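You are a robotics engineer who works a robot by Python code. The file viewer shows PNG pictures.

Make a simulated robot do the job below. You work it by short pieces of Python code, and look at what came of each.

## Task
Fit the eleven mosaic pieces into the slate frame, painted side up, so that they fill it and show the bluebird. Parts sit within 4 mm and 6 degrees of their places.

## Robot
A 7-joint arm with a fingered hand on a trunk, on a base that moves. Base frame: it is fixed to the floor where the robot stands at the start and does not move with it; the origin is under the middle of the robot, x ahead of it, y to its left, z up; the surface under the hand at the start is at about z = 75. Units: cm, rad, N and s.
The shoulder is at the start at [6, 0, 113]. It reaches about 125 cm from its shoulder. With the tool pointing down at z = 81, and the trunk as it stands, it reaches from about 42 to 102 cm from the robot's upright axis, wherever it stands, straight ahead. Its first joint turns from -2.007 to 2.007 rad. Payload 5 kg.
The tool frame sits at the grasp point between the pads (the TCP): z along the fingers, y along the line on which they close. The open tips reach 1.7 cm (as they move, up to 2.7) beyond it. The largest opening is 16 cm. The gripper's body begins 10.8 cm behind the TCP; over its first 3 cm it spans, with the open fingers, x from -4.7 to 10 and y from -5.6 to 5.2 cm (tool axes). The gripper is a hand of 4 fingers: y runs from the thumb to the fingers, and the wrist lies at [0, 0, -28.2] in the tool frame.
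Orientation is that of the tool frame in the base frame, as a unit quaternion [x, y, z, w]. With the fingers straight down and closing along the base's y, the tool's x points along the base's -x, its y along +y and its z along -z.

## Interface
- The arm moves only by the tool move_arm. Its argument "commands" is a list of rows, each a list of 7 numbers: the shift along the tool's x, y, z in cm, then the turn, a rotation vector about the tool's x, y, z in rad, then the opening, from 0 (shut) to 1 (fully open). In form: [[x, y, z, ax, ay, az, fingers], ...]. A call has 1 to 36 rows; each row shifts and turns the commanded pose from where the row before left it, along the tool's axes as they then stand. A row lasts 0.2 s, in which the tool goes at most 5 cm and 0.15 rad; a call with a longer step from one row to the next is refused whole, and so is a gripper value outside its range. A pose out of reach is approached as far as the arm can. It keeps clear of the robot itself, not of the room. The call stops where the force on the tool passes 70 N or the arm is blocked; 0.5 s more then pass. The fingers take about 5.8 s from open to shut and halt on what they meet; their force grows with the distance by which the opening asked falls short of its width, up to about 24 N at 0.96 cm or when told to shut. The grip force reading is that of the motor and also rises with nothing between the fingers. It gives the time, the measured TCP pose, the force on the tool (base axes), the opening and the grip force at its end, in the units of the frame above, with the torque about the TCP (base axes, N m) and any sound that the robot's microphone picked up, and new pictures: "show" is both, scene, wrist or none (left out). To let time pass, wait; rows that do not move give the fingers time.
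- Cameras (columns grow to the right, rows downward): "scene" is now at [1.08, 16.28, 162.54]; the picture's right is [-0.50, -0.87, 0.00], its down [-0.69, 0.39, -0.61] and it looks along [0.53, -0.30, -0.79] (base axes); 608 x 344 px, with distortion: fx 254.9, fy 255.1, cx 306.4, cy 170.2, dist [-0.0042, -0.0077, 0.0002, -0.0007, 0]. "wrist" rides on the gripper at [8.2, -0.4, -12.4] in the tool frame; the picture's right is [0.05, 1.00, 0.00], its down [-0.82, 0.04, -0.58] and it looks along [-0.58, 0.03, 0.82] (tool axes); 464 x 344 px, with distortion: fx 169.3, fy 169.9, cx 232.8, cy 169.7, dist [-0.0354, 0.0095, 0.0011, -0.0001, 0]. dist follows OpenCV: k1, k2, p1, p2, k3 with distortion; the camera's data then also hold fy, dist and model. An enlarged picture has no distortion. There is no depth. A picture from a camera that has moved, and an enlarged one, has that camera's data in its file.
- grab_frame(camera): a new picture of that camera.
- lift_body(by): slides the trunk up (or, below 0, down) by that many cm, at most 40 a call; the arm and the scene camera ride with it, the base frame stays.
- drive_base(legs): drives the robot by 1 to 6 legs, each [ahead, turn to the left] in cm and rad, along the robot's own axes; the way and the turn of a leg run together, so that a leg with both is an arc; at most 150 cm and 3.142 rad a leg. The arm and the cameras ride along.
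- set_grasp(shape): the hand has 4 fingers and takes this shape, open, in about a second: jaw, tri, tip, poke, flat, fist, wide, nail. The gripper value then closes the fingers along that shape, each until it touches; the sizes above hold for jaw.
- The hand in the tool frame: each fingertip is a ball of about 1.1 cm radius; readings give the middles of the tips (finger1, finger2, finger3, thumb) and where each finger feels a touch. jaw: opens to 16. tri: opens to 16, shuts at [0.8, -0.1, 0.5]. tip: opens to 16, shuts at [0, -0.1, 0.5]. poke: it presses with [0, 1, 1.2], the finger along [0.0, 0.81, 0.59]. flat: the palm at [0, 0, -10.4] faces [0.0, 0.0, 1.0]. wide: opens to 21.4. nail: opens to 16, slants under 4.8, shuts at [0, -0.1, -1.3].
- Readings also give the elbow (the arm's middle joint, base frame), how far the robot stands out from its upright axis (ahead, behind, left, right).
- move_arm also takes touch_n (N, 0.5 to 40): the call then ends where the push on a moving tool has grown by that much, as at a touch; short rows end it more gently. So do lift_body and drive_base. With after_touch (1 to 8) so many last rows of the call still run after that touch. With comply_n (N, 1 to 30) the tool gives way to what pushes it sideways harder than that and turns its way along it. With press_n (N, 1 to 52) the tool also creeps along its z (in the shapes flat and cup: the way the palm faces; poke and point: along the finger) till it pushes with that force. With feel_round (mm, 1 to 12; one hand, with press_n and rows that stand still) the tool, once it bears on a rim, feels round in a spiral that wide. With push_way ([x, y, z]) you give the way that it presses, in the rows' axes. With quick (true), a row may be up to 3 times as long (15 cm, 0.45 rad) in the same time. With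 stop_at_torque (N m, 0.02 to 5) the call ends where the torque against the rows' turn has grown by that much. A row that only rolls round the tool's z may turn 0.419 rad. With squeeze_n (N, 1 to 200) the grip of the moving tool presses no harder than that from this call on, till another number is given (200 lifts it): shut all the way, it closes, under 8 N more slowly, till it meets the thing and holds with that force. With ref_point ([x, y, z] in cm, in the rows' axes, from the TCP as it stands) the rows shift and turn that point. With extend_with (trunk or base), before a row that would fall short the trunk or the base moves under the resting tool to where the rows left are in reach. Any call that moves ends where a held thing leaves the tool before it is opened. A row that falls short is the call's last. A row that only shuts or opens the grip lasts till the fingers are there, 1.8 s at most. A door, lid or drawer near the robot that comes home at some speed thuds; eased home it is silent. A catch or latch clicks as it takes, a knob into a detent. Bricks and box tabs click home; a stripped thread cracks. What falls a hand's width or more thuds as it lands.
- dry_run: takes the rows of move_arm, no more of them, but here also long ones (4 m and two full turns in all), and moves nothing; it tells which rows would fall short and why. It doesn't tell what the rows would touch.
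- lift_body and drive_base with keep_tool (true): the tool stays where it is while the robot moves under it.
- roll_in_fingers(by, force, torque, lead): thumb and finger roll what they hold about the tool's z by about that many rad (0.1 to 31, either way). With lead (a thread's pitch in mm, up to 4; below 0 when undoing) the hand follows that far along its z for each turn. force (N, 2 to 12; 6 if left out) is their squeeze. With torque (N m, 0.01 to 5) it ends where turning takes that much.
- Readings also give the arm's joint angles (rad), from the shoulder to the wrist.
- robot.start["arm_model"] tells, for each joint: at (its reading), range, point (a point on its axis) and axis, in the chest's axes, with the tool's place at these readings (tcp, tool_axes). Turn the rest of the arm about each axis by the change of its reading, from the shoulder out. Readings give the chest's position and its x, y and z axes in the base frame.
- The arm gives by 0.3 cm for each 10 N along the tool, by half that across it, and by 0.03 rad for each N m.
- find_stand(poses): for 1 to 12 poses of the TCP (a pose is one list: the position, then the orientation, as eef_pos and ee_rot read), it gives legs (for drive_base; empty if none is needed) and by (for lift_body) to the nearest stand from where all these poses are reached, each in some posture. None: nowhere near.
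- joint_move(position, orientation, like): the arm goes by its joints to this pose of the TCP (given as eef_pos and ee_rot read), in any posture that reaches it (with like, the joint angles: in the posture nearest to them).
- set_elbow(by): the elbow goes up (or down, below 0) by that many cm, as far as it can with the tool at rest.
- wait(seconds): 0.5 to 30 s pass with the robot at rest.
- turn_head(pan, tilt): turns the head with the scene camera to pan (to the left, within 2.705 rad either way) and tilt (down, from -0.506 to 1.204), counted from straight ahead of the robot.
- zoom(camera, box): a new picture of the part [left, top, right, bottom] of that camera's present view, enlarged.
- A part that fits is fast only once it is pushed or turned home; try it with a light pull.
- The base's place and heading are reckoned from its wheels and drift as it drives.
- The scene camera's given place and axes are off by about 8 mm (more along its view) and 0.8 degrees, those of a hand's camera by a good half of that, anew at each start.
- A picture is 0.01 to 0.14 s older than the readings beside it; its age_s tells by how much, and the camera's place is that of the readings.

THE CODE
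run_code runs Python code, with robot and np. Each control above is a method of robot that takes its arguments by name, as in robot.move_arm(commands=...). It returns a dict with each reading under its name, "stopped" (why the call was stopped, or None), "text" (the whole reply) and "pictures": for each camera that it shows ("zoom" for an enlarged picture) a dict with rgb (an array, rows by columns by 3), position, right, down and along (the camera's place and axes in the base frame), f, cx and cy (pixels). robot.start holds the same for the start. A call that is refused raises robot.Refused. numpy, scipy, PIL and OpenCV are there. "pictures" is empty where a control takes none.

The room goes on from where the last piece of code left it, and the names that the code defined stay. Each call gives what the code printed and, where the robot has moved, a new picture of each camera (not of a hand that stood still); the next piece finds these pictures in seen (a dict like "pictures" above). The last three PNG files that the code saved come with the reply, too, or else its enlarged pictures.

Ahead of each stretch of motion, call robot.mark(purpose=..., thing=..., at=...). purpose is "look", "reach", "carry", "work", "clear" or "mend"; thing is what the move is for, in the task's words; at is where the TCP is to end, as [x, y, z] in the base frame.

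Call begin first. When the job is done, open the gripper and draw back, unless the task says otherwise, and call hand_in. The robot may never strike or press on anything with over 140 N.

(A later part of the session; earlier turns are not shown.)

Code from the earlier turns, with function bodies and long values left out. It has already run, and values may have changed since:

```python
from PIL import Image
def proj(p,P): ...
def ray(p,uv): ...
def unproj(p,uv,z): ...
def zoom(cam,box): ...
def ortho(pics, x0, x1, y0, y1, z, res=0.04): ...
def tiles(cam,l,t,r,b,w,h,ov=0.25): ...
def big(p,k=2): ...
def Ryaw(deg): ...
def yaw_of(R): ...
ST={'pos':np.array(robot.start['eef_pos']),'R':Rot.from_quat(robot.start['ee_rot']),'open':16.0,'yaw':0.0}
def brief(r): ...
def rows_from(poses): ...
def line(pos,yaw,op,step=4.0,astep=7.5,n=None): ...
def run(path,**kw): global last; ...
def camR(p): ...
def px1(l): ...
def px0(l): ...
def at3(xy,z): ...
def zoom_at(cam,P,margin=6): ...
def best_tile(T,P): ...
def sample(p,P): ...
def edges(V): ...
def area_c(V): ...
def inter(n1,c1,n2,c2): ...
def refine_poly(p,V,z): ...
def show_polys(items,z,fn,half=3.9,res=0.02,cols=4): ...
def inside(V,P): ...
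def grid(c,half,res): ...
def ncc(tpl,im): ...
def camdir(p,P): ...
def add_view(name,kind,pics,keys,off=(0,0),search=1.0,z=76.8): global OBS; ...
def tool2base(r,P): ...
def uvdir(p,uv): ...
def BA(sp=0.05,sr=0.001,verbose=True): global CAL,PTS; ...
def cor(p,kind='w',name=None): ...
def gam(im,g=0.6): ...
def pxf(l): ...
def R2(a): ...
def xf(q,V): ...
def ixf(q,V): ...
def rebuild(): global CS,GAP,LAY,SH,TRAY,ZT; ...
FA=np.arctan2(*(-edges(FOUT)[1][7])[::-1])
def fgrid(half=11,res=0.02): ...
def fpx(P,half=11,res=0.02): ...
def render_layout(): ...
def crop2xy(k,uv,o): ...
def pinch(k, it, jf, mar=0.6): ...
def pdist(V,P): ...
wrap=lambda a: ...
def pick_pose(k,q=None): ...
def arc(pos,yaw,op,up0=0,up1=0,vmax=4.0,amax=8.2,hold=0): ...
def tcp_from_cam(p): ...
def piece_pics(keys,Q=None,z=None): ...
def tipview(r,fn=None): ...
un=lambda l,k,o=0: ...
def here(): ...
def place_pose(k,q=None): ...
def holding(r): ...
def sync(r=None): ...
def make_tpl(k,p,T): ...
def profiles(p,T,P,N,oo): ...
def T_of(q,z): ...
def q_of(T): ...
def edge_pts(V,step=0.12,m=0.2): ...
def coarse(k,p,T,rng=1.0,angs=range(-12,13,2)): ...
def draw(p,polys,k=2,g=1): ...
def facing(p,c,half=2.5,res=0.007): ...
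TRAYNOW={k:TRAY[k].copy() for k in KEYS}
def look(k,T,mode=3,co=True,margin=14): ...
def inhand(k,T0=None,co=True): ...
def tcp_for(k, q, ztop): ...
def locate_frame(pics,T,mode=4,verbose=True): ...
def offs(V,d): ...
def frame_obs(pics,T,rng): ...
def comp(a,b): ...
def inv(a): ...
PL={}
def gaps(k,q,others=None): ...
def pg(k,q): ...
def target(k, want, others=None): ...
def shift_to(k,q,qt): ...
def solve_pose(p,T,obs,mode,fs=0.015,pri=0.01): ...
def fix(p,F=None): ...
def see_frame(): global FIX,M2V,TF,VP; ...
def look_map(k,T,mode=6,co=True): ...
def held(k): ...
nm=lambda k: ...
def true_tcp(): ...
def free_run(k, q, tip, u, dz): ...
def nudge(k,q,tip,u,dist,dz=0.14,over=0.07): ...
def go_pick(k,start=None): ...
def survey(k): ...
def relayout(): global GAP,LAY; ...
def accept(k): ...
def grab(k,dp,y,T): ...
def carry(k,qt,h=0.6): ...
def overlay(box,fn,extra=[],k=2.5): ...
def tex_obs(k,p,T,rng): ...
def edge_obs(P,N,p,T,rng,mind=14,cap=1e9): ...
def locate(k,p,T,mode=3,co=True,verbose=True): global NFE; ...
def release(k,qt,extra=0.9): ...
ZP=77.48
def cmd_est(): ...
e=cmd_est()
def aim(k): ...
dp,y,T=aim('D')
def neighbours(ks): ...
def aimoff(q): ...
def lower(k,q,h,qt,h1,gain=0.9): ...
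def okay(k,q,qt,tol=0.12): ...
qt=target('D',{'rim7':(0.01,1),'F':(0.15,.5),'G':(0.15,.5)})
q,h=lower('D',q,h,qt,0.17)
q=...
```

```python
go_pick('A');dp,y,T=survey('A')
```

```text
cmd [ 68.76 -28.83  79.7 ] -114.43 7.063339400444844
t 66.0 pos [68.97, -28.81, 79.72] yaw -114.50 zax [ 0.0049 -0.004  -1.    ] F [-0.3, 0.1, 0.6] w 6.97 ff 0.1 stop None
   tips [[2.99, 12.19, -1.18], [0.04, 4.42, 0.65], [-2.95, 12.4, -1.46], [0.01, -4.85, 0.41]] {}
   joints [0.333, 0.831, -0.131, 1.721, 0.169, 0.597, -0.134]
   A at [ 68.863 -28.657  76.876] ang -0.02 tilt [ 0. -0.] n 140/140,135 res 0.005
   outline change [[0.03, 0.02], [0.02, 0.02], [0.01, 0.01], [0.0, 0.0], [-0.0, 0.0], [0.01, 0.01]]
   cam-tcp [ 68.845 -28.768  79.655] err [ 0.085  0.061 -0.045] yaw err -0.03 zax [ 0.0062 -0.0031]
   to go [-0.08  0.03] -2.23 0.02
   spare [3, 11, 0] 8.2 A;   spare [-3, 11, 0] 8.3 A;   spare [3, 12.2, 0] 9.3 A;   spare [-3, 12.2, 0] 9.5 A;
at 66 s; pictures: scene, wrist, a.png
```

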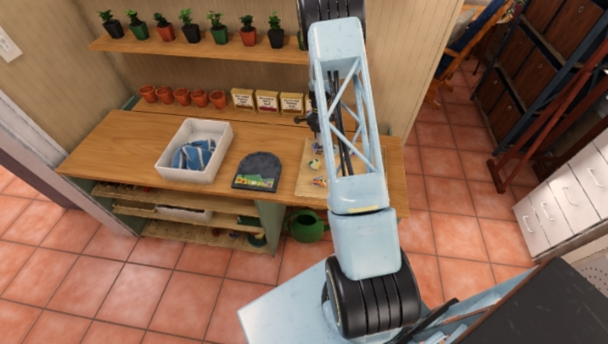

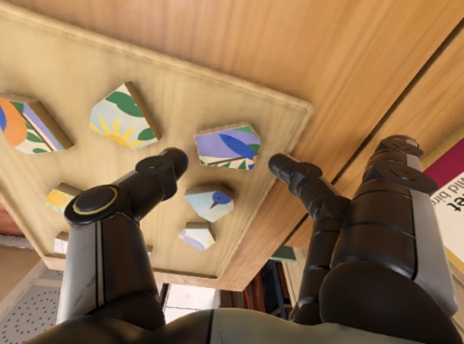

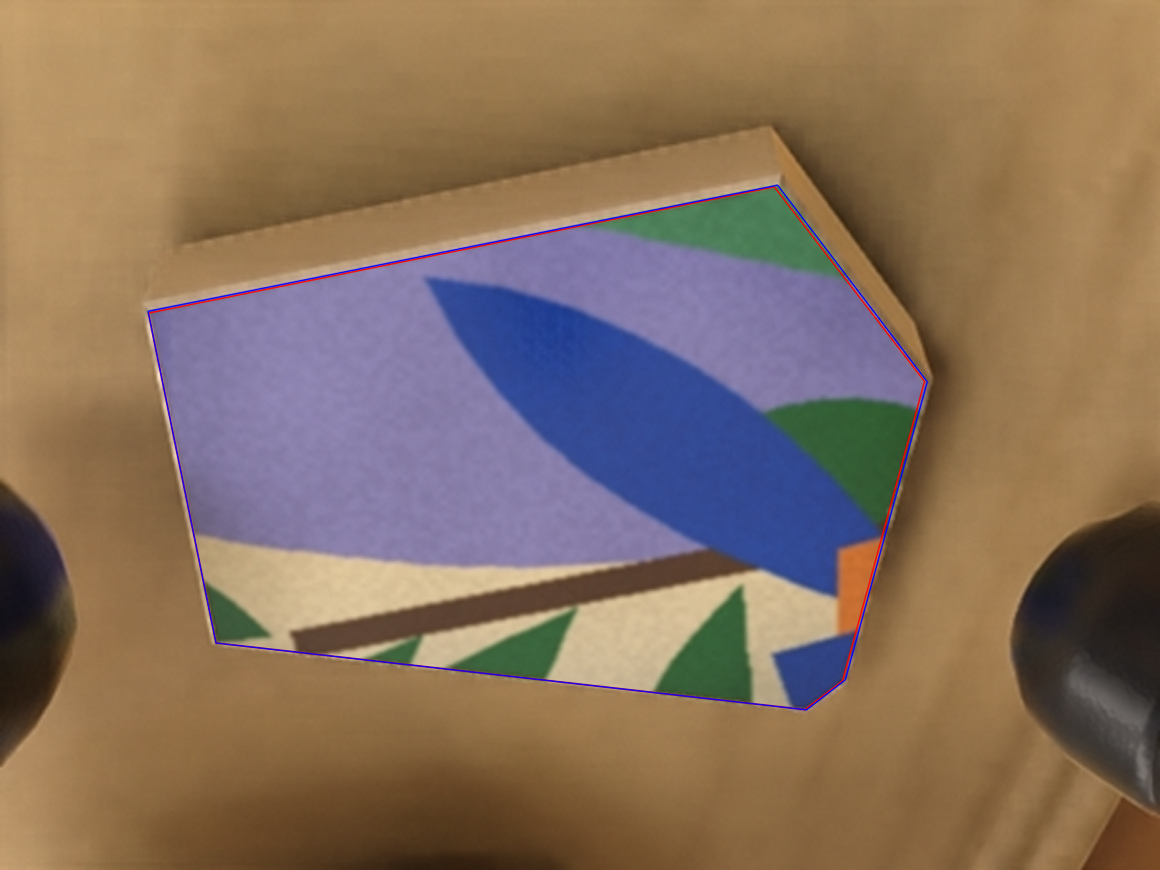

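```python
accept('A');dp,y,T=aim('A')
if grab('A',dp,y,T):
    qt=target('A',{'rim6':(0.02,1),'F':(0.14,.6),'D':(0.16,.3)})
    if carry('A',aimoff(qt),h=1.45): q,h=held('A');neighbours('FD');pg('A',q)
Image.fromarray(big(zoom('wrist',[110,60,350,238]),2)).save('a.png')
```

```text
layout gaps [0.232 0.109] rms 0.013
   A at [ 68.863 -28.656  76.876] ang -0.02 tilt [ 0. -0.] n 142/142,135 res 0.000
   cam-tcp [ 68.845 -28.768  79.655] err [ 0.085  0.061 -0.045] yaw err -0.03 zax [ 0.0062 -0.0031]
   rel [-0.07  0.02 -2.23] abs [ 0.01  0.08 -2.21]
cmd [ 68.74 -28.77  77.42] -114.46 7.063339400444844
t 67.3 pos [68.91, -28.9, 77.55] yaw -114.34 zax [ 0.0049 -0.004  -1.    ] F [-0.4, 0.1, -0.1] w 6.97 ff 0.1 stop None
   tips [[2.99, 12.19, -1.18], [0.04, 4.42, 0.65], [-2.95, 12.4, -1.46], [0.01, -4.85, 0.41]] {}
   A at [ 68.883 -28.708  77.033] ang -0.00 tilt [0.1 0. ] n 142/142,133 res 0.001
   in hand [ 0.126 -0.017  0.652] tilt(tool x,y) [-0.1  0.4]
cmd [ 68.74 -28.77  77.27] -114.46 4.68577824094188
t 68.3 pos [68.86, -29.02, 77.37] yaw -114.34 zax [ 0.0049 -0.004  -1.    ] F [0.9, 0.2, 2.3] w 5.75 ff 3.6 stop None
   tips [[3.04, 11.53, -0.47], [-0.03, 3.84, 0.57], [-3.05, 11.59, -0.74], [0.0, -4.18, 0.44]] {'touch': [None, [0.1, 3.28, 1.13], None, [0.12, -3.49, 0.87]]}
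[-0.19, 0.03, 2.09]
   A at [ 68.996 -28.778  76.969] ang 0.05 tilt [ 0.3 -0.1] n 142/142,125 res 0.001
   in hand [0.133 0.054 0.528] tilt(tool x,y) [-0.1  0.6]
cmd [65.75 -2.63 79.82] -43.9 4.68577824094188
t 71.9 pos [65.88, -2.62, 79.98] yaw -44.05 zax [ 0.0015  0.0037 -1.    ] F [0.0, 0.0, -0.7] w 5.7 ff 4.2 stop None
   tips [[3.03, 10.45, -0.17], [-0.03, 3.84, 0.57], [-3.06, 10.52, -0.12], [0.01, -4.17, 0.39]] {'touch': [None, [0.13, 2.98, 0.56], None, [0.2, -3.04, 0.58]]}
   joints [0.155, 0.721, 0.136, 1.979, -0.197, 0.452, -0.677]
   frame [70.17, -0.16, 76.64] ang -38.02 tilt [ 0.06 -0.08] n [ 56   4  18  31  30  26  59 121] res 0.005
   A at [65.95  -2.506 79.382] ang 70.33 tilt [0.4 0.3] n 142/142,125 res 0.001
   in hand [0.133 0.055 0.533] tilt(tool x,y) [-0.   0.8]
   gaps A {'rim6': [0.2, 0.2], 'D': [0.02, 0.01], 'F': [0.25, 0.26]} vs layout [0.03 0.13] 0.1 deg
   bottom over rim 1.52
   F at [62.193 -0.298 77.48 ] ang 142.50 tilt [0. 0.] n 112/112,140 res 0.005
     moved [ 0.017 -0.002  0.001]
   D at [66.016  3.55  77.48 ] ang 147.69 tilt [0. 0.] n 65/65,145 res 0.005
     moved [ 0.013 -0.001  0.001]
   gaps A {'rim6': [0.2, 0.2], 'D': [0.02, 0.01], 'F': [0.23, 0.24]} vs layout [0.03 0.13] 0.1 deg
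at 72 s; pictures: scene, wrist, a.png
```

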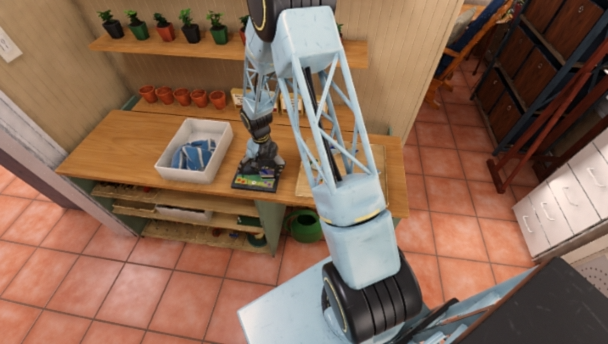

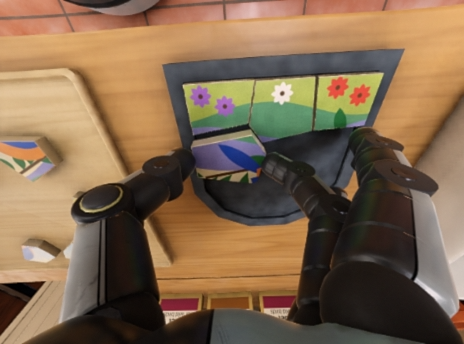

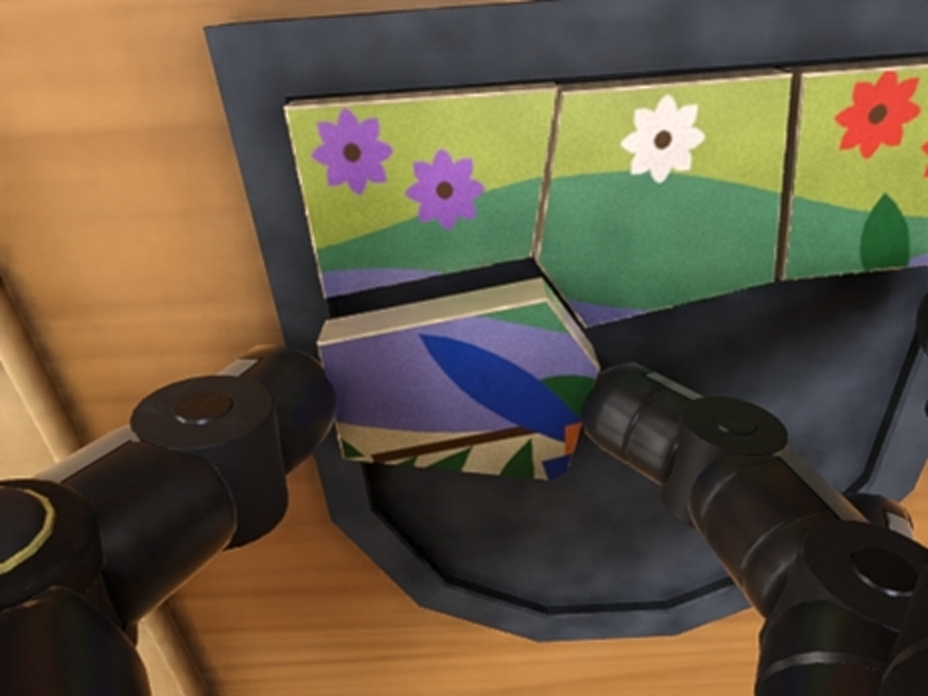

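```python
qt=target('A',{'rim6':(0.02,1),'F':(0.13,.6),'D':(0.14,.3)})
q,h=lower('A',q,h,qt,0.15)
if okay('A',q,qt) and h<0.3: q,flat=release('A',qt)
```

```text
shift [-0.16 -0.08]
cmd [65.59 -2.72 78.45] -43.86 4.68577824094188
t 73.4 pos [65.72, -2.66, 78.5] yaw -44.05 zax [-0.0008 -0.0019 -1.    ] F [0.1, 0.9, -0.8] w 5.7 ff 3.8 stop None
   tips [[3.03, 10.45, -0.17], [-0.03, 3.84, 0.57], [-3.06, 10.52, -0.12], [0.01, -4.17, 0.39]] {'touch': [None, [0.04, 3.09, 0.56], None, [0.02, -3.1, 0.61]]}
   frame [70.14, -0.13, 76.58] ang -37.97 tilt [ 0.04 -0.04] n [ 45   2  17  31  30  26  50 121] res 0.005
   A at [65.725 -2.595 77.863] ang 70.34 tilt [0.6 0.7] n 142/142,128 res 0.001
   in hand [0.134 0.055 0.532] tilt(tool x,y) [-0.1  0.8]
   gaps A {'rim6': [-0.02, -0.02], 'D': [0.16, 0.15], 'F': [0.12, 0.13]} vs layout [-0.05 -0.09] 0.1 deg
   bottom over rim 0.06
   left over [-0.   -0.04] -0.1 deg
cmd [65.59 -2.72 78.45] -43.86 6.88577824094188
t 75.2 pos [65.75, -2.69, 78.51] yaw -44.05 zax [-0.0008 -0.0019 -1.    ] F [0.1, 0.7, -0.1] w 6.76 ff 0.1 stop None
   tips [[3.05, 12.42, -1.37], [0.06, 4.55, 0.76], [-2.99, 12.43, -1.36], [0.12, -4.69, 0.38]] {}
   frame [70.12, -0.13, 76.58] ang -38.00 tilt [ 0.03 -0.04] n [ 83   5  20  31  30  28  54 121] res 0.005
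   A at [65.838 -2.475 77.461] ang 70.63 tilt [-0.   0.2] n 142/142,136 res 0.001
   gaps A {'rim6': [0.02, 0.01], 'D': [0.15, 0.13], 'F': [0.17, 0.17]} vs layout [-0.01 -0.05] 0.3 deg
   flat True
at 75 s; pictures: scene, wrist, a.png
```

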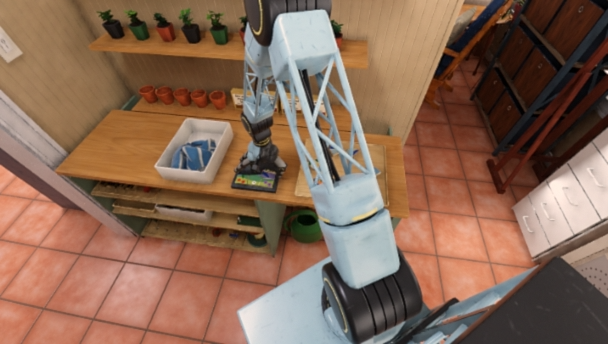

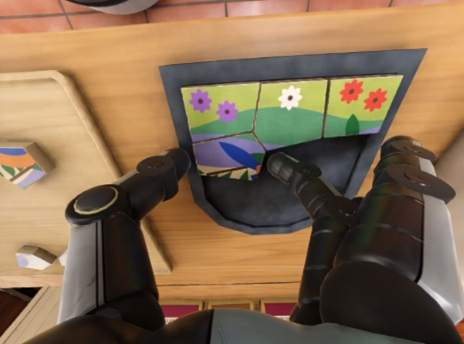

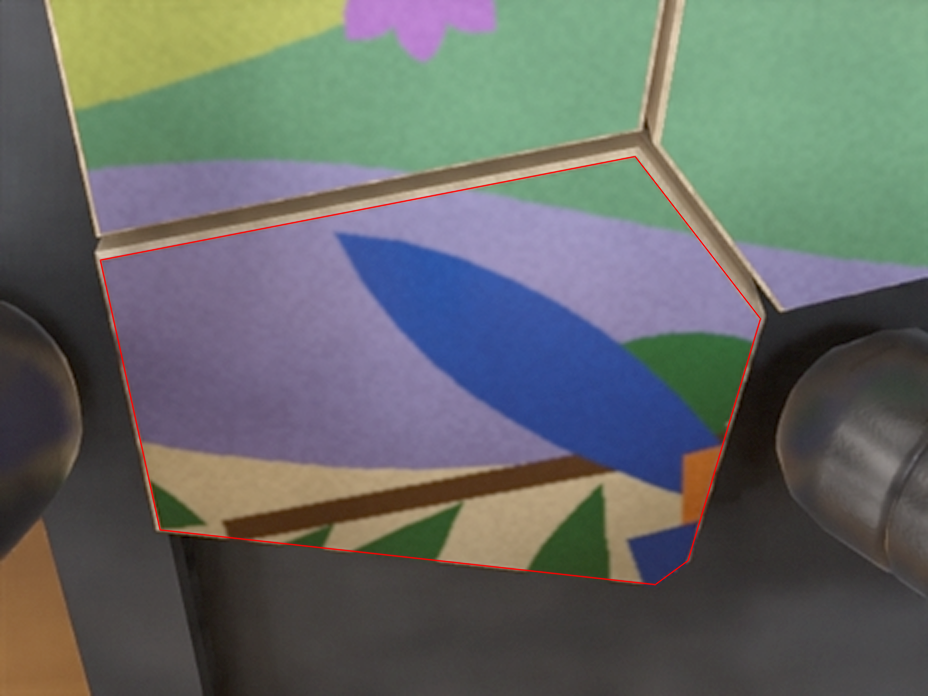

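```python
go_pick('E');dp,y,T=survey('E')
```

```text
cmd [ 60.95 -22.77  79.7 ] -178.18 5.979204423150129
t 79.9 pos [61.16, -23.02, 79.73] yaw -178.28 zax [ 0.  0. -1.] F [-0.6, -1.3, -0.1] w 5.96 ff 0.1 stop None
   tips [[3.03, 12.48, -1.5], [0.02, 3.98, 0.6], [-2.93, 12.46, -1.5], [0.0, -4.35, 0.4]] {}
   joints [0.103, 0.754, -0.363, 1.981, 0.531, 0.499, 0.689]
   E at [ 61.002 -22.42   76.969] ang 0.02 tilt [0. 0.] n 129/129,134 res 0.005
   outline change [[-0.01, 0.03], [-0.02, -0.04], [-0.0, -0.01], [-0.0, -0.0], [-0.04, -0.01]]
   cam-tcp [ 61.105 -22.895  79.812] err [ 0.157 -0.12   0.112] yaw err 0.03 zax [-0.0002 -0.0008]
   to go [-0.18  0.23] -2.29 -0.02
   spare [3, 11, 0] -0.6 B;   spare [-3, 11, 0] 3.3 B;   spare [3, 12.2, 0] -1.8 B;   spare [-3, 12.2, 0] 3.1 C;
at 80 s; pictures: scene, wrist, a.png
```

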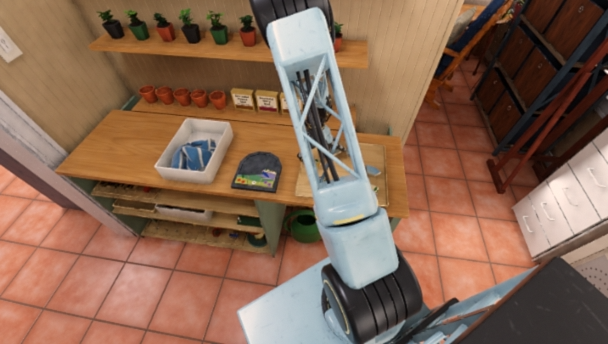

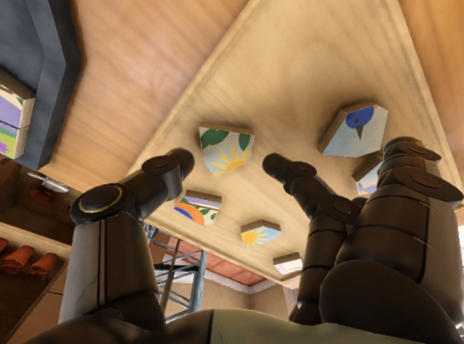

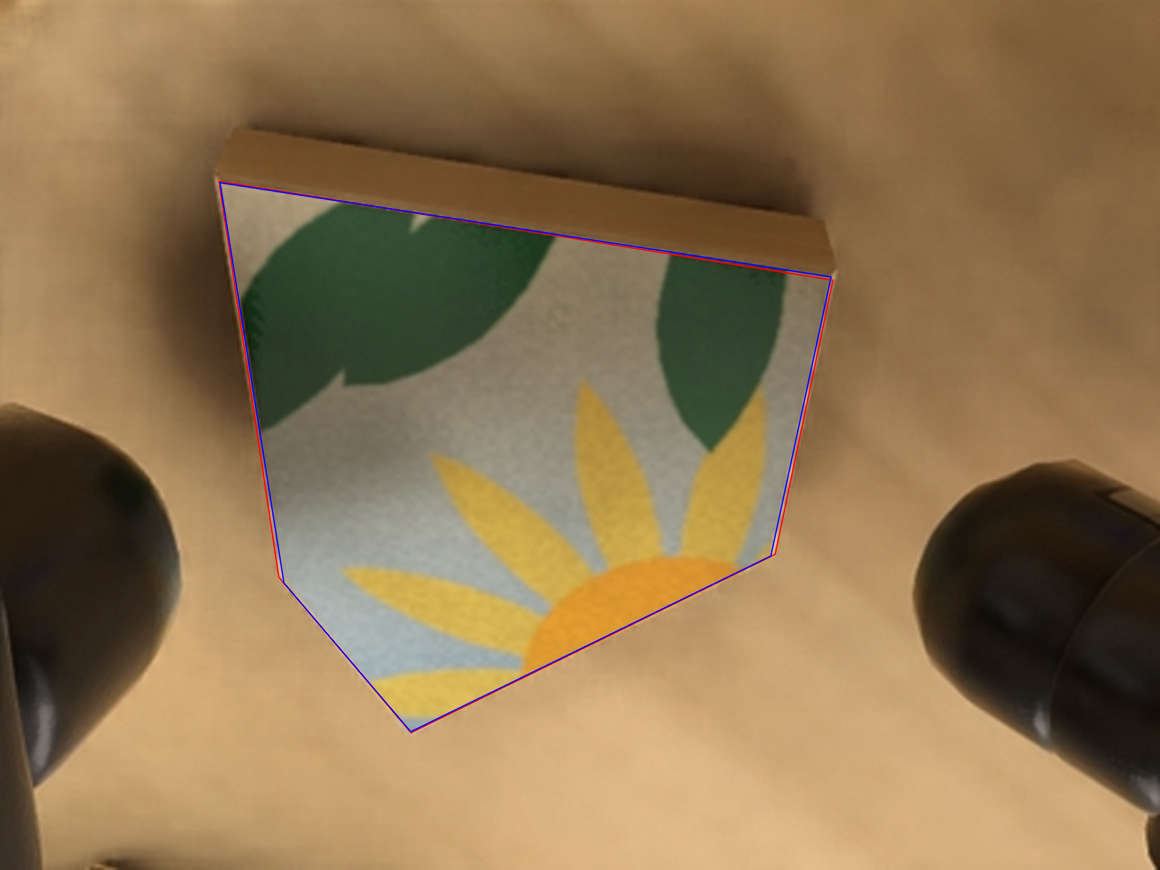

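```python
Tb,p=look('B',T_of(TRAYNOW['B'],ZT),3);print(TRAYNOW['B'])
accept('E');dp,y,T=aim('E')
if grab('E',dp,y,T):
    qt=target('E',{'rim6':(0.01,1),'rim5':(0.03,.5),'A':(0.13,.6)});pg('E',qt)
    if carry('E',aimoff(qt),h=1.4): q,h=held('E');neighbours('A');pg('E',q)
Image.fromarray(big(zoom('wrist',[110,60,350,238]),2)).save('a.png')
```

```text
B at [ 63.726 -35.126  76.955] ang 0.67 tilt [0. 0.] n 46/46,121 res 0.015
[ 63.77212425 -35.20046655   0.        ]
   layout gaps [0.225 0.12 ] rms 0.011
   E at [ 61.002 -22.42   76.97 ] ang 0.02 tilt [0. 0.] n 130/130,136 res 0.001
   cam-tcp [ 61.105 -22.895  79.812] err [ 0.157 -0.12   0.112] yaw err 0.03 zax [-0.0002 -0.0008]
   rel [-0.19  0.23 -2.29] abs [-0.03  0.11 -2.21]
cmd [ 60.86 -22.62  77.39] -178.06 5.979204423150129
t 81.3 pos [61.01, -22.78, 77.49] yaw -178.17 zax [ 0.  0. -1.] F [0.4, 0.2, 0.3] w 5.96 ff 0.1 stop None
   tips [[3.03, 12.48, -1.5], [0.02, 3.98, 0.6], [-2.93, 12.46, -1.5], [0.0, -4.35, 0.4]] {}
   E at [ 60.961 -22.497  76.951] ang 0.01 tilt [-0.   0.1] n 130/130,136 res 0.001
   in hand [ 0.034 -0.305  0.621] tilt(tool x,y) [-0.1  0.1]
cmd [ 60.86 -22.62  77.27] -178.06 3.518151627656679
t 82.3 pos [60.98, -22.81, 77.43] yaw -178.17 zax [ 0.  0. -1.] F [0.4, 0.2, 2.6] w 4.58 ff 4.2 stop None
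   tips [[2.95, 11.63, -0.76], [-0.02, 3.28, 0.66], [-2.96, 11.6, -0.69], [0.06, -3.47, 0.43]] {'touch': [None, [0.08, 2.5, 0.73], None, [0.02, -3.22, 1.17]]}
[0.1, -0.52, 2.42]
   E at [ 61.074 -22.567  76.799] ang 0.13 tilt [ 0.2 -0.2] n 125/130,124 res 0.002
   in hand [ 0.162 -0.213  0.545] tilt(tool x,y) [0.2 0.2]
   gaps E {'rim6': [0.01, 0.01], 'rim5': [0.05, 0.01], 'A': [0.13, 0.13]} vs layout [-0.02 -0.06] 0.2 deg
cmd [68.89 -5.84 79.78] -42.78 3.518151627656679
t 87.1 pos [69.15, -5.98, 79.83] yaw -42.56 zax [ 0.0033  0.003  -1.    ] F [-0.9, 0.3, -0.3] w 4.46 ff 4.2 stop None
   tips [[3.01, 10.55, -0.08], [-0.02, 3.28, 0.66], [-3.04, 10.54, -0.07], [0.06, -3.47, 0.43]] {'touch': [None, [0.11, 2.33, 0.59], None, [0.11, -2.4, 0.52]]}
   joints [0.209, 0.761, 0.145, 1.883, -0.197, 0.511, -0.756]
   frame [69.99, 0.02, 76.6] ang -37.75 tilt [-0.01 -0.02] n [58 21  2 28  4  0 72  0] res 0.005
   E at [68.892 -5.864 79.18 ] ang 135.69 tilt [-0.3  0. ] n 130/130,127 res 0.004
   in hand [ 0.16  -0.197  0.571] tilt(tool x,y) [0.4 0.2]
   gaps E {'rim6': [0.19, 0.19], 'rim5': [0.07, 0.02], 'A': [0.41, 0.4]} vs layout [0.29 0.13] 0.2 deg
   bottom over rim 1.36
   A at [65.851 -2.502 77.48 ] ang 70.61 tilt [0. 0.] n 142/142,133 res 0.002
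     moved [ 0.013 -0.027 -0.001]
   gaps E {'rim6': [0.19, 0.19], 'rim5': [0.07, 0.02], 'A': [0.38, 0.37]} vs layout [0.29 0.13] 0.2 deg
at 87 s; pictures: scene, wrist, a.png
```

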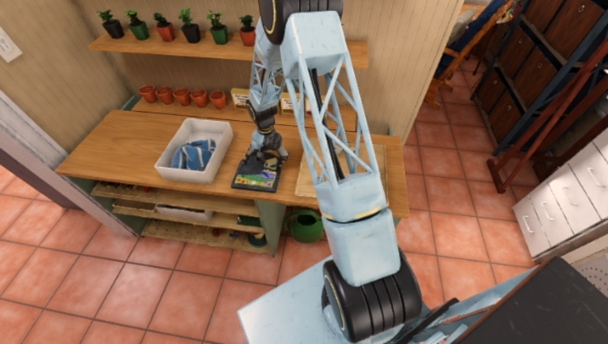

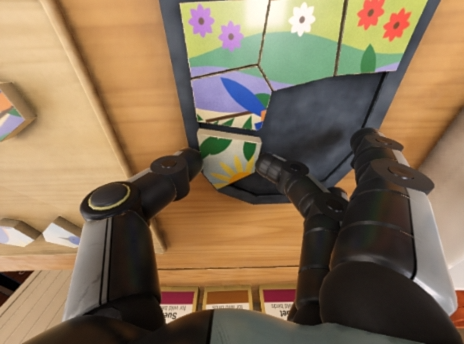

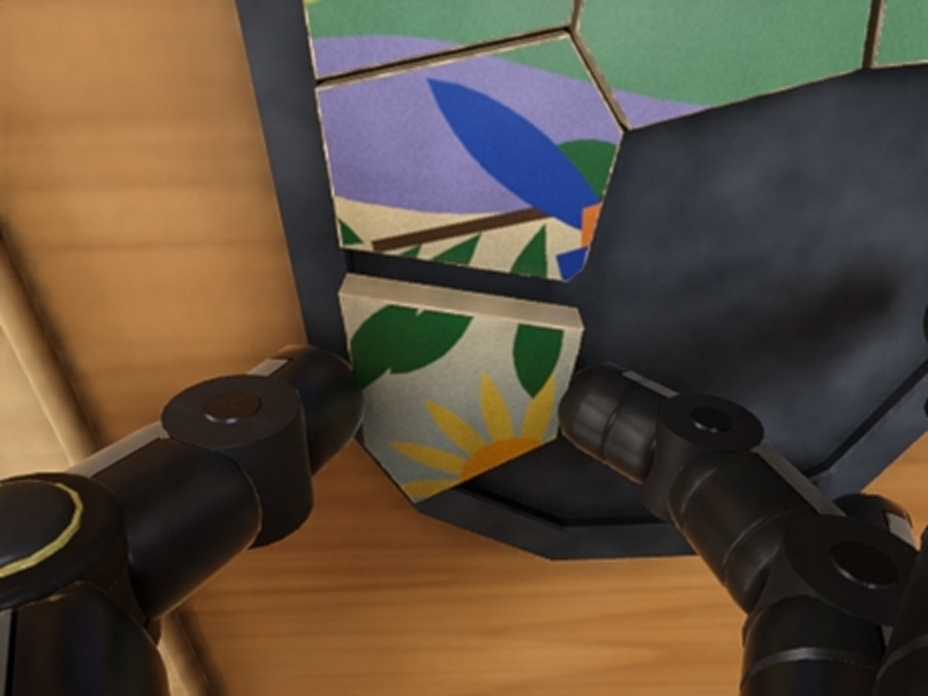

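```python
qt=target('E',{'rim6':(0.03,1),'rim5':(0.04,.5),'A':(0.13,.6)})
q,h=lower('E',q,h,qt,0.13,gain=0.85)
if okay('E',q,qt) and h<0.3: q,flat=release('E',qt)
```

```text
shift [-0.28  0.04]
cmd [68.61 -5.8  78.55] -42.85 3.518151627656679
t 88.5 pos [68.72, -5.9, 78.55] yaw -42.71 zax [-0.0004  0.0045 -1.    ] F [-0.7, -0.7, -0.4] w 4.46 ff 3.9 stop None
   tips [[3.01, 10.55, -0.08], [-0.02, 3.28, 0.66], [-3.04, 10.54, -0.07], [0.06, -3.47, 0.43]] {'touch': [None, [0.08, 2.32, 0.58], None, [0.1, -2.4, 0.65]]}
   frame [69.98, -0.1, 76.67] ang -37.97 tilt [ 0.01 -0.02] n [57 18  0 30  6  2 67  0] res 0.004
   E at [68.473 -5.917 78.014] ang 135.57 tilt [-0.3  0.1] n 130/130,123 res 0.004
   in hand [ 0.16  -0.198  0.572] tilt(tool x,y) [0.4 0.1]
   gaps E {'rim6': [0.01, 0.0], 'rim5': [0.07, 0.02], 'A': [0.09, 0.07]} vs layout [-0.05 -0.06] 0.3 deg
   bottom over rim 0.13
   left over [-0.06 -0.02] 0.2 deg
cmd [68.61 -5.8  78.55] -42.85 5.718151627656679
t 90.1 pos [68.72, -5.9, 78.54] yaw -42.71 zax [-0.0004  0.0045 -1.    ] F [0.1, 1.1, -0.3] w 5.59 ff 0.1 stop None
   tips [[3.09, 12.44, -1.53], [-0.01, 3.9, 0.66], [-3.01, 12.23, -1.19], [0.06, -4.08, 0.38]] {}
   frame [69.99, -0.11, 76.66] ang -37.98 tilt [ 0.   -0.05] n [77 27  2 31  6  6 67  0] res 0.005
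   E at [68.696 -5.805 77.434] ang 135.59 tilt [-0.2  0.1] n 130/130,136 res 0.003
   gaps E {'rim6': [0.01, 0.0], 'rim5': [0.08, 0.03], 'A': [0.06, 0.04]} vs layout [-0.08 -0.06] 0.3 deg
   flat True
at 90 s; pictures: scene, wrist, a.png
```

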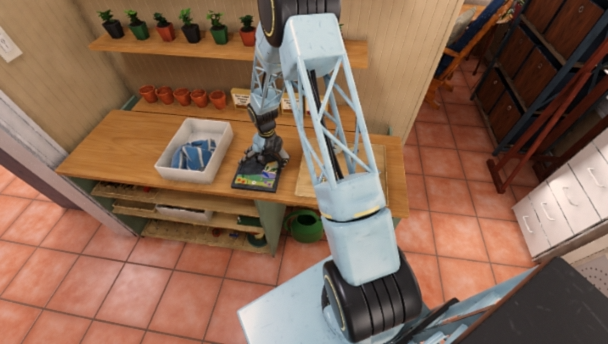

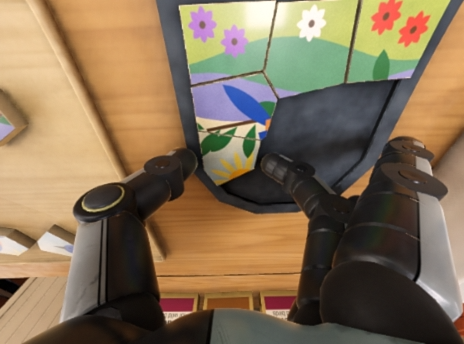

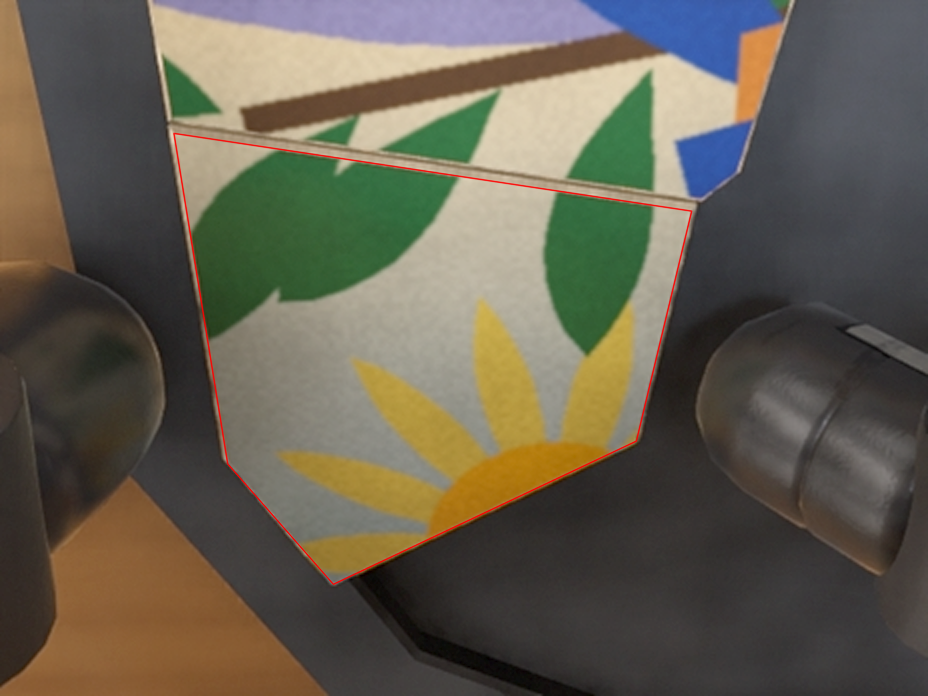

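```python
go_pick('I');dp,y,T=survey('I')
```

```text
cmd [ 47.16 -28.27  79.7 ] -49.53 5.1430180110676655
t 93.6 pos [47.11, -28.27, 79.76] yaw -49.18 zax [ 0.  0. -1.] F [-0.9, 0.7, -0.8] w 5.17 ff 0.1 stop None
   tips [[3.09, 12.44, -1.53], [-0.06, 3.54, 0.63], [-2.96, 12.49, -1.51], [-0.01, -3.89, 0.46]] {}
   joints [0.705, 0.628, 0.12, 2.231, -0.243, 0.295, -1.087]
   I at [ 46.977 -28.416  76.923] ang 0.02 tilt [0. 0.] n 128/128,129 res 0.003
   outline change [[0.02, -0.0], [-0.02, -0.02], [-0.01, 0.0], [-0.0, 0.0], [-0.03, 0.01], [0.01, 0.02]]
   cam-tcp [ 47.224 -28.259  79.798] err [0.068 0.01  0.098] yaw err 0.33 zax [0.001  0.0014]
   to go [ 0.01 -0.13] -2.33 -0.32
   spare [3, 11, 0] -0.8 H;   spare [-3, 11, 0] 4.0 H;   spare [3, 12.2, 0] -0.0 H;   spare [-3, 12.2, 0] 4.7 H;
at 94 s; pictures: scene, wrist, a.png
```

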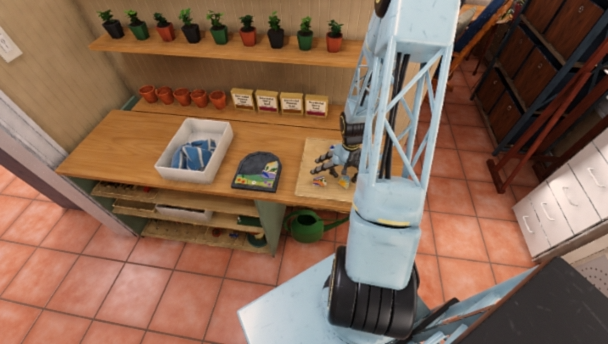

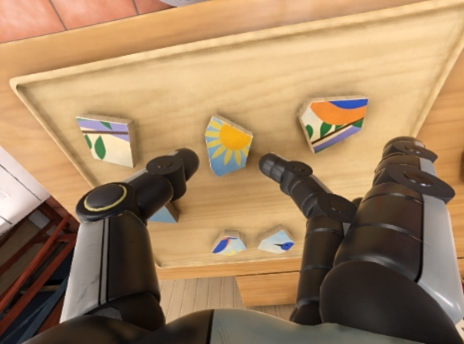

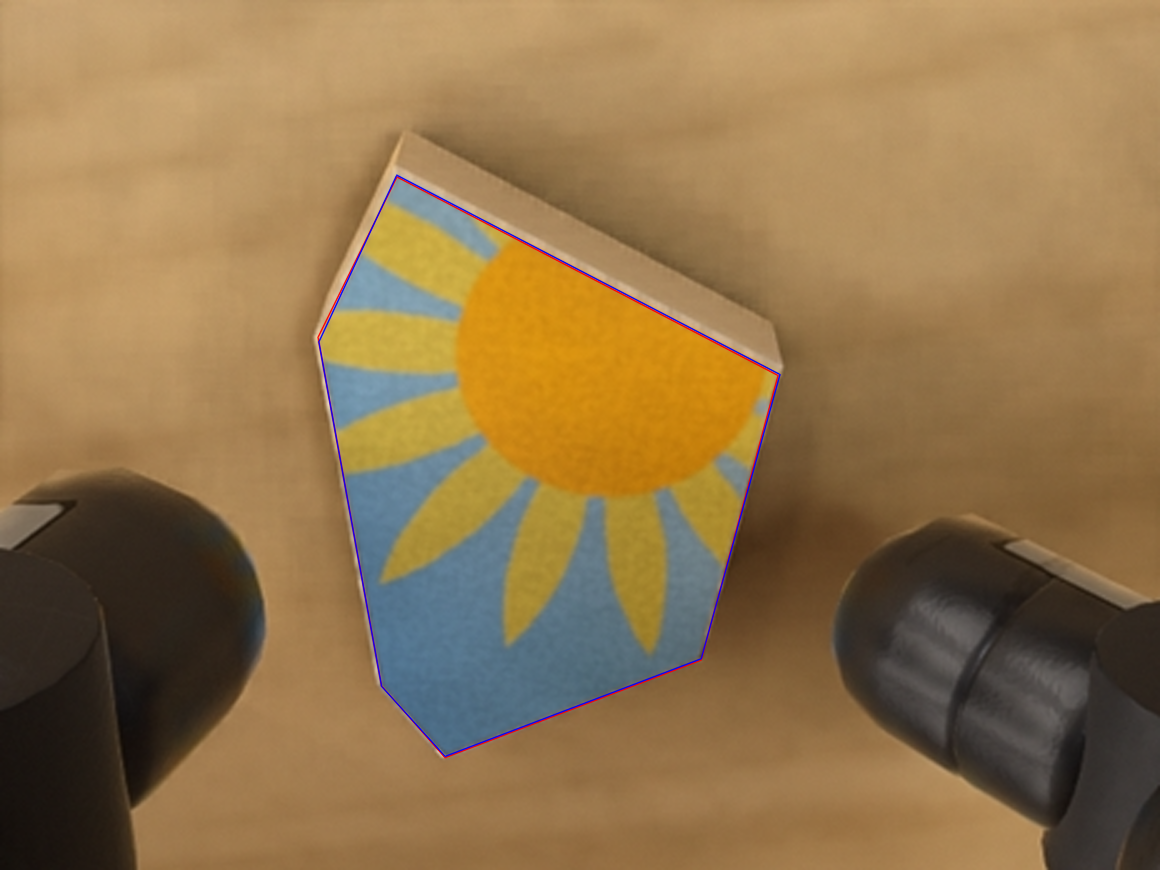

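```python
accept('I');dp,y,T=aim('I')
def aimoff(q): return q+[-0.27,-0.05,0]
if grab('I',dp-[0,0,0.08],y,T):
    wI={'rim4':(0.02,1),'rim5':(0.03,.6),'rim3':(0.03,.6),'E':(0.22,.1)};qt=target('I',wI);pg('I',qt)
    if carry('I',aimoff(qt),h=1.4): q,h=held('I');neighbours('E');pg('I',q)
Image.fromarray(big(zoom('wrist',[110,60,350,238]),2)).save('a.png')
```

```text
layout gaps [0.219 0.127] rms 0.010
   I at [ 46.977 -28.416  76.922] ang 0.01 tilt [0. 0.] n 123/123,129 res 0.001
   cam-tcp [ 47.224 -28.259  79.798] err [0.068 0.01  0.098] yaw err 0.33 zax [0.001  0.0014]
   rel [ 0.02 -0.13 -2.33] abs [ 0.08 -0.12 -2.21]
cmd [ 47.21 -28.39  77.3 ] -49.67 5.1430180110676655
t 95.0 pos [47.23, -28.55, 77.5] yaw -49.80 zax [ 0.  0. -1.] F [-0.8, 0.0, 2.2] w 5.17 ff 0.1 stop None
   tips [[3.09, 12.44, -1.53], [-0.06, 3.54, 0.63], [-2.96, 12.49, -1.51], [-0.01, -3.89, 0.46]] {'touch': [None, [0.03, 3.61, 1.91], None, [0.1, -4.31, 1.94]]}
   I at [ 46.915 -28.388  76.854] ang 0.08 tilt [ 0.1 -0. ] n 123/123,129 res 0.001
   in hand [ 0.335 -0.189  0.583] tilt(tool x,y) [-0.   0.1]
cmd [ 47.21 -28.39  77.3 ] -49.67 2.7496090540791043
t 96.3 pos [47.23, -28.57, 77.49] yaw -49.80 zax [-0.0008 -0.0018 -1.    ] F [-0.4, -0.4, 3.3] w 3.77 ff 3.9 stop None
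   tips [[3.02, 11.14, -0.45], [-0.02, 2.77, 0.6], [-2.99, 10.99, -0.27], [0.08, -3.16, 0.42]] {'touch': [[2.95, 11.04, 0.46], [0.08, 1.94, 0.63], None, [0.13, -2.78, 1.23]]}
[-0.69, -0.36, 3.27]
   I at [ 46.843 -28.432  76.86 ] ang 0.13 tilt [ 0. -0.] n 123/123,123 res 0.001
   in hand [ 0.361 -0.258  0.581] tilt(tool x,y) [-0.  -0.1]
   gaps I {'rim5': [0.03, 0.03], 'rim4': [0.02, 0.02], 'rim3': [0.04, 0.03], 'E': [0.27, 0.29]} vs layout [0.07 0.  ] 0.1 deg
cmd [73.61 -6.32 79.82] 15.58 2.7496090540791043
t 100.2 pos [73.56, -6.29, 79.78] yaw 15.74 zax [ 0.002   0.0003 -1.    ] F [0.1, 0.2, -0.7] w 3.71 ff 3.2 stop None
   tips [[3.02, 11.14, -0.45], [-0.02, 2.95, 0.62], [-2.96, 10.93, -0.28], [-0.03, -3.12, 0.31]] {'touch': [None, [0.14, 2.01, 0.6], None, [0.04, -2.13, 0.59]]}
   joints [0.382, 0.852, 0.393, 1.758, -0.506, 0.632, -1.543]
   frame [70.16, -0.05, 76.62] ang -37.88 tilt [-0.09  0.04] n [16 25 30 21  1 30 48 79] res 0.005
   I at [73.404 -6.491 79.161] ang 65.65 tilt [-0.8 -0.5] n 123/123,123 res 0.002
   in hand [ 0.371 -0.205  0.598] tilt(tool x,y) [ 0.7 -0.2]
   gaps I {'rim5': [0.2, 0.18], 'rim4': [0.25, 0.23], 'rim3': [0.27, 0.26], 'E': [0.13, 0.12]} vs layout [-0.15  0.07] 0.4 deg
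   bottom over rim 1.31
   E at [68.667 -5.799 77.48 ] ang 135.55 tilt [0. 0.] n 130/130,137 res 0.005
     moved [-0.029  0.006 -0.001]
   gaps I {'rim5': [0.2, 0.18], 'rim4': [0.25, 0.23], 'rim3': [0.27, 0.26], 'E': [0.16, 0.15]} vs layout [-0.15  0.07] 0.4 deg
at 100 s; pictures: scene, wrist, a.png
```

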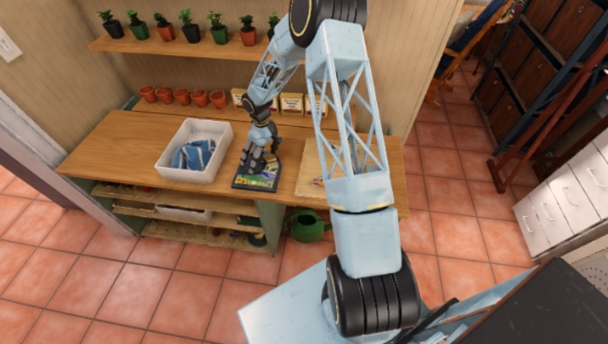

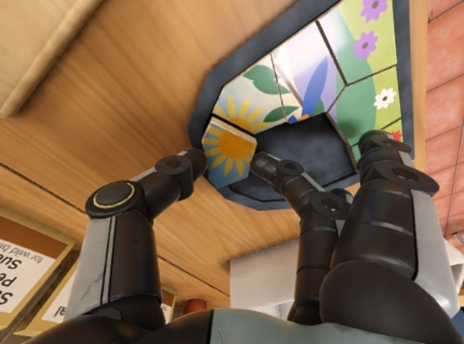

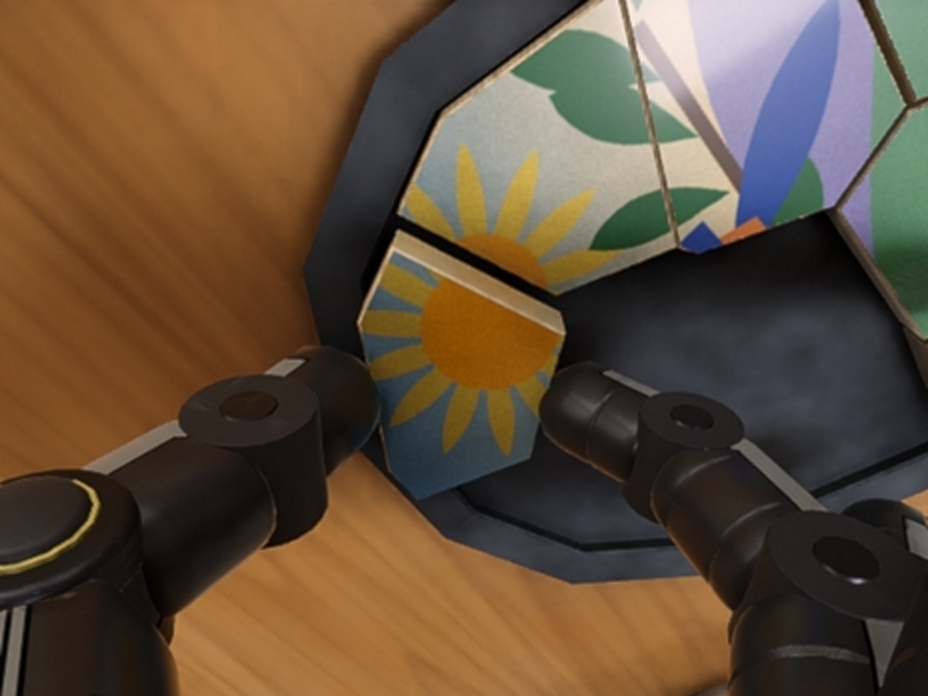

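```python
qt=target('I',wI)
q,h=lower('I',q,h,qt,0.12,gain=1.0)
if okay('I',q,qt) and h<0.3: q,flat=release('I',qt)
```

```text
shift [ 0.13 -0.19]
cmd [73.74 -6.51 78.63] 15.26 2.7496090540791043
t 101.5 pos [73.59, -6.62, 78.56] yaw 15.17 zax [-0.0003  0.002  -1.    ] F [-0.4, -0.1, -0.3] w 3.71 ff 3.2 stop None
   tips [[3.02, 11.14, -0.45], [-0.02, 2.95, 0.62], [-2.99, 10.88, -0.33], [-0.03, -3.12, 0.31]] {'touch': [None, [0.11, 1.97, 0.58], None, [0.19, -2.05, 0.71]]}
   frame [70.16, -0.01, 76.76] ang -37.86 tilt [-0.08  0.01] n [ 8 25 30 14  0 30 46 93] res 0.005
   I at [73.474 -6.763 78.081] ang 65.12 tilt [-0.9 -0.3] n 123/123,122 res 0.002
   in hand [ 0.368 -0.196  0.595] tilt(tool x,y) [ 0.8 -0. ]
   gaps I {'rim5': [-0.1, -0.1], 'rim4': [-0.09, -0.07], 'rim3': [-0.0, -0.01], 'E': [0.26, 0.29]} vs layout [ 0.1  -0.13] -0.1 deg
   bottom over rim 0.10
   left over [ 0.04 -0.14] -0.2 deg
at 102 s; pictures: scene, wrist, 606_zoom.png, 607_zoom.png, 610_zoom.png
```

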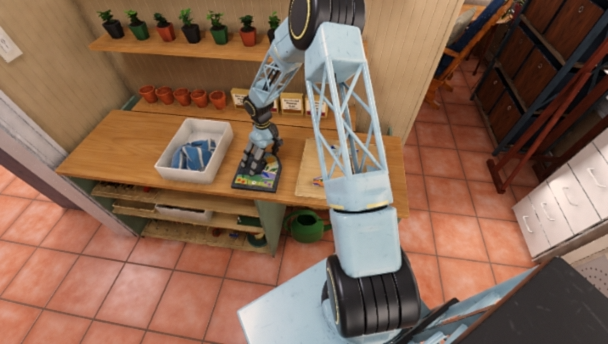

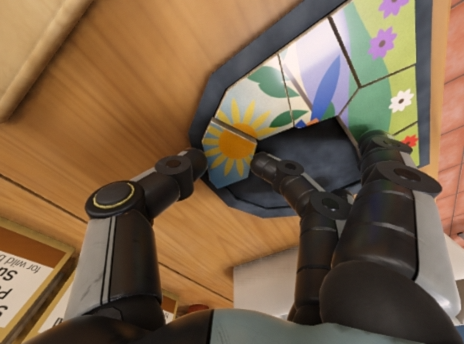

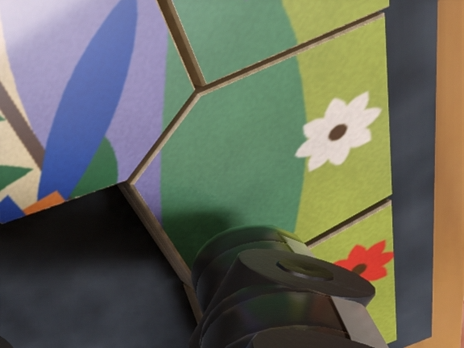

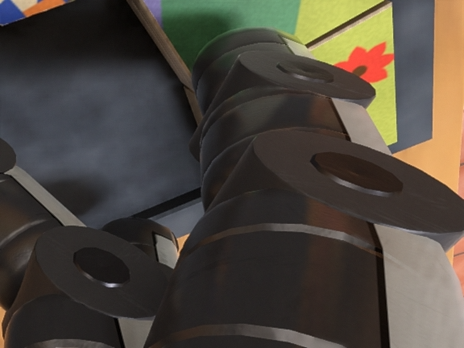

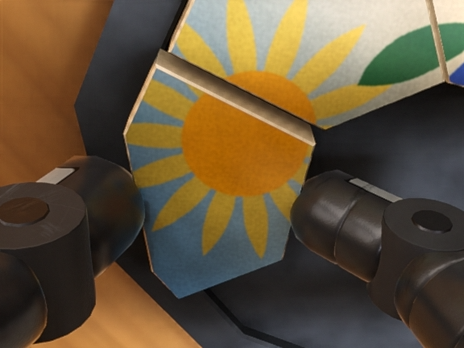

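```python
q,h=lower('I',q,h,qt,0.08,gain=1.0)
if okay('I',q,qt) and h<0.3: q,flat=release('I',qt)
```

```text
shift [0.05 0.13]
cmd [73.79 -6.38 78.62] 15.47 2.7496090540791043
t 102.1 pos [73.8, -6.44, 78.68] yaw 15.63 zax [ 0.0037  0.0025 -1.    ] F [0.1, -0.5, -0.3] w 3.71 ff 3.3 stop None
   tips [[3.02, 11.14, -0.45], [-0.02, 2.95, 0.62], [-2.99, 10.88, -0.33], [-0.03, -3.12, 0.31]] {'touch': [None, [0.07, 2.05, 0.63], None, [0.09, -2.09, 0.64]]}
   frame [70.13, -0.05, 76.68] ang -37.77 tilt [-0.06  0.02] n [ 9 26 30 14  2 30 45 93] res 0.004
   I at [73.512 -6.648 78.096] ang 65.61 tilt [-0.9 -0.3] n 123/123,121 res 0.002
   in hand [ 0.368 -0.199  0.596] tilt(tool x,y) [ 0.8 -0. ]
   gaps I {'rim5': [0.06, 0.05], 'rim4': [0.05, 0.04], 'rim3': [0.06, 0.05], 'E': [0.31, 0.31]} vs layout [0.05 0.03] 0.3 deg
   bottom over rim 0.19
   left over [-0.02  0.02] 0.2 deg
cmd [73.79 -6.38 78.62] 15.47 4.9496090540791045
t 103.4 pos [73.8, -6.46, 78.7] yaw 15.63 zax [ 0.0037  0.0025 -1.    ] F [-0.4, -0.3, 0.5] w 4.9 ff 0.1 stop None
   tips [[2.97, 12.44, -1.43], [0.01, 3.5, 0.61], [-3.0, 12.36, -1.52], [0.01, -3.64, 0.47]] {}
   frame [70.14, -0.04, 76.7] ang -37.84 tilt [-0.08  0.05] n [20 29 30 15  4 30 45 70] res 0.005
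   I at [73.589 -6.613 77.442] ang 65.00 tilt [ 0.1 -0. ] n 123/123,130 res 0.001
   gaps I {'rim5': [0.04, 0.05], 'rim4': [0.01, 0.04], 'rim3': [0.04, 0.04], 'E': [0.28, 0.32]} vs layout [ 0.06 -0.  ] -0.2 deg
   flat True
at 103 s; pictures: scene, wrist, a.png
```

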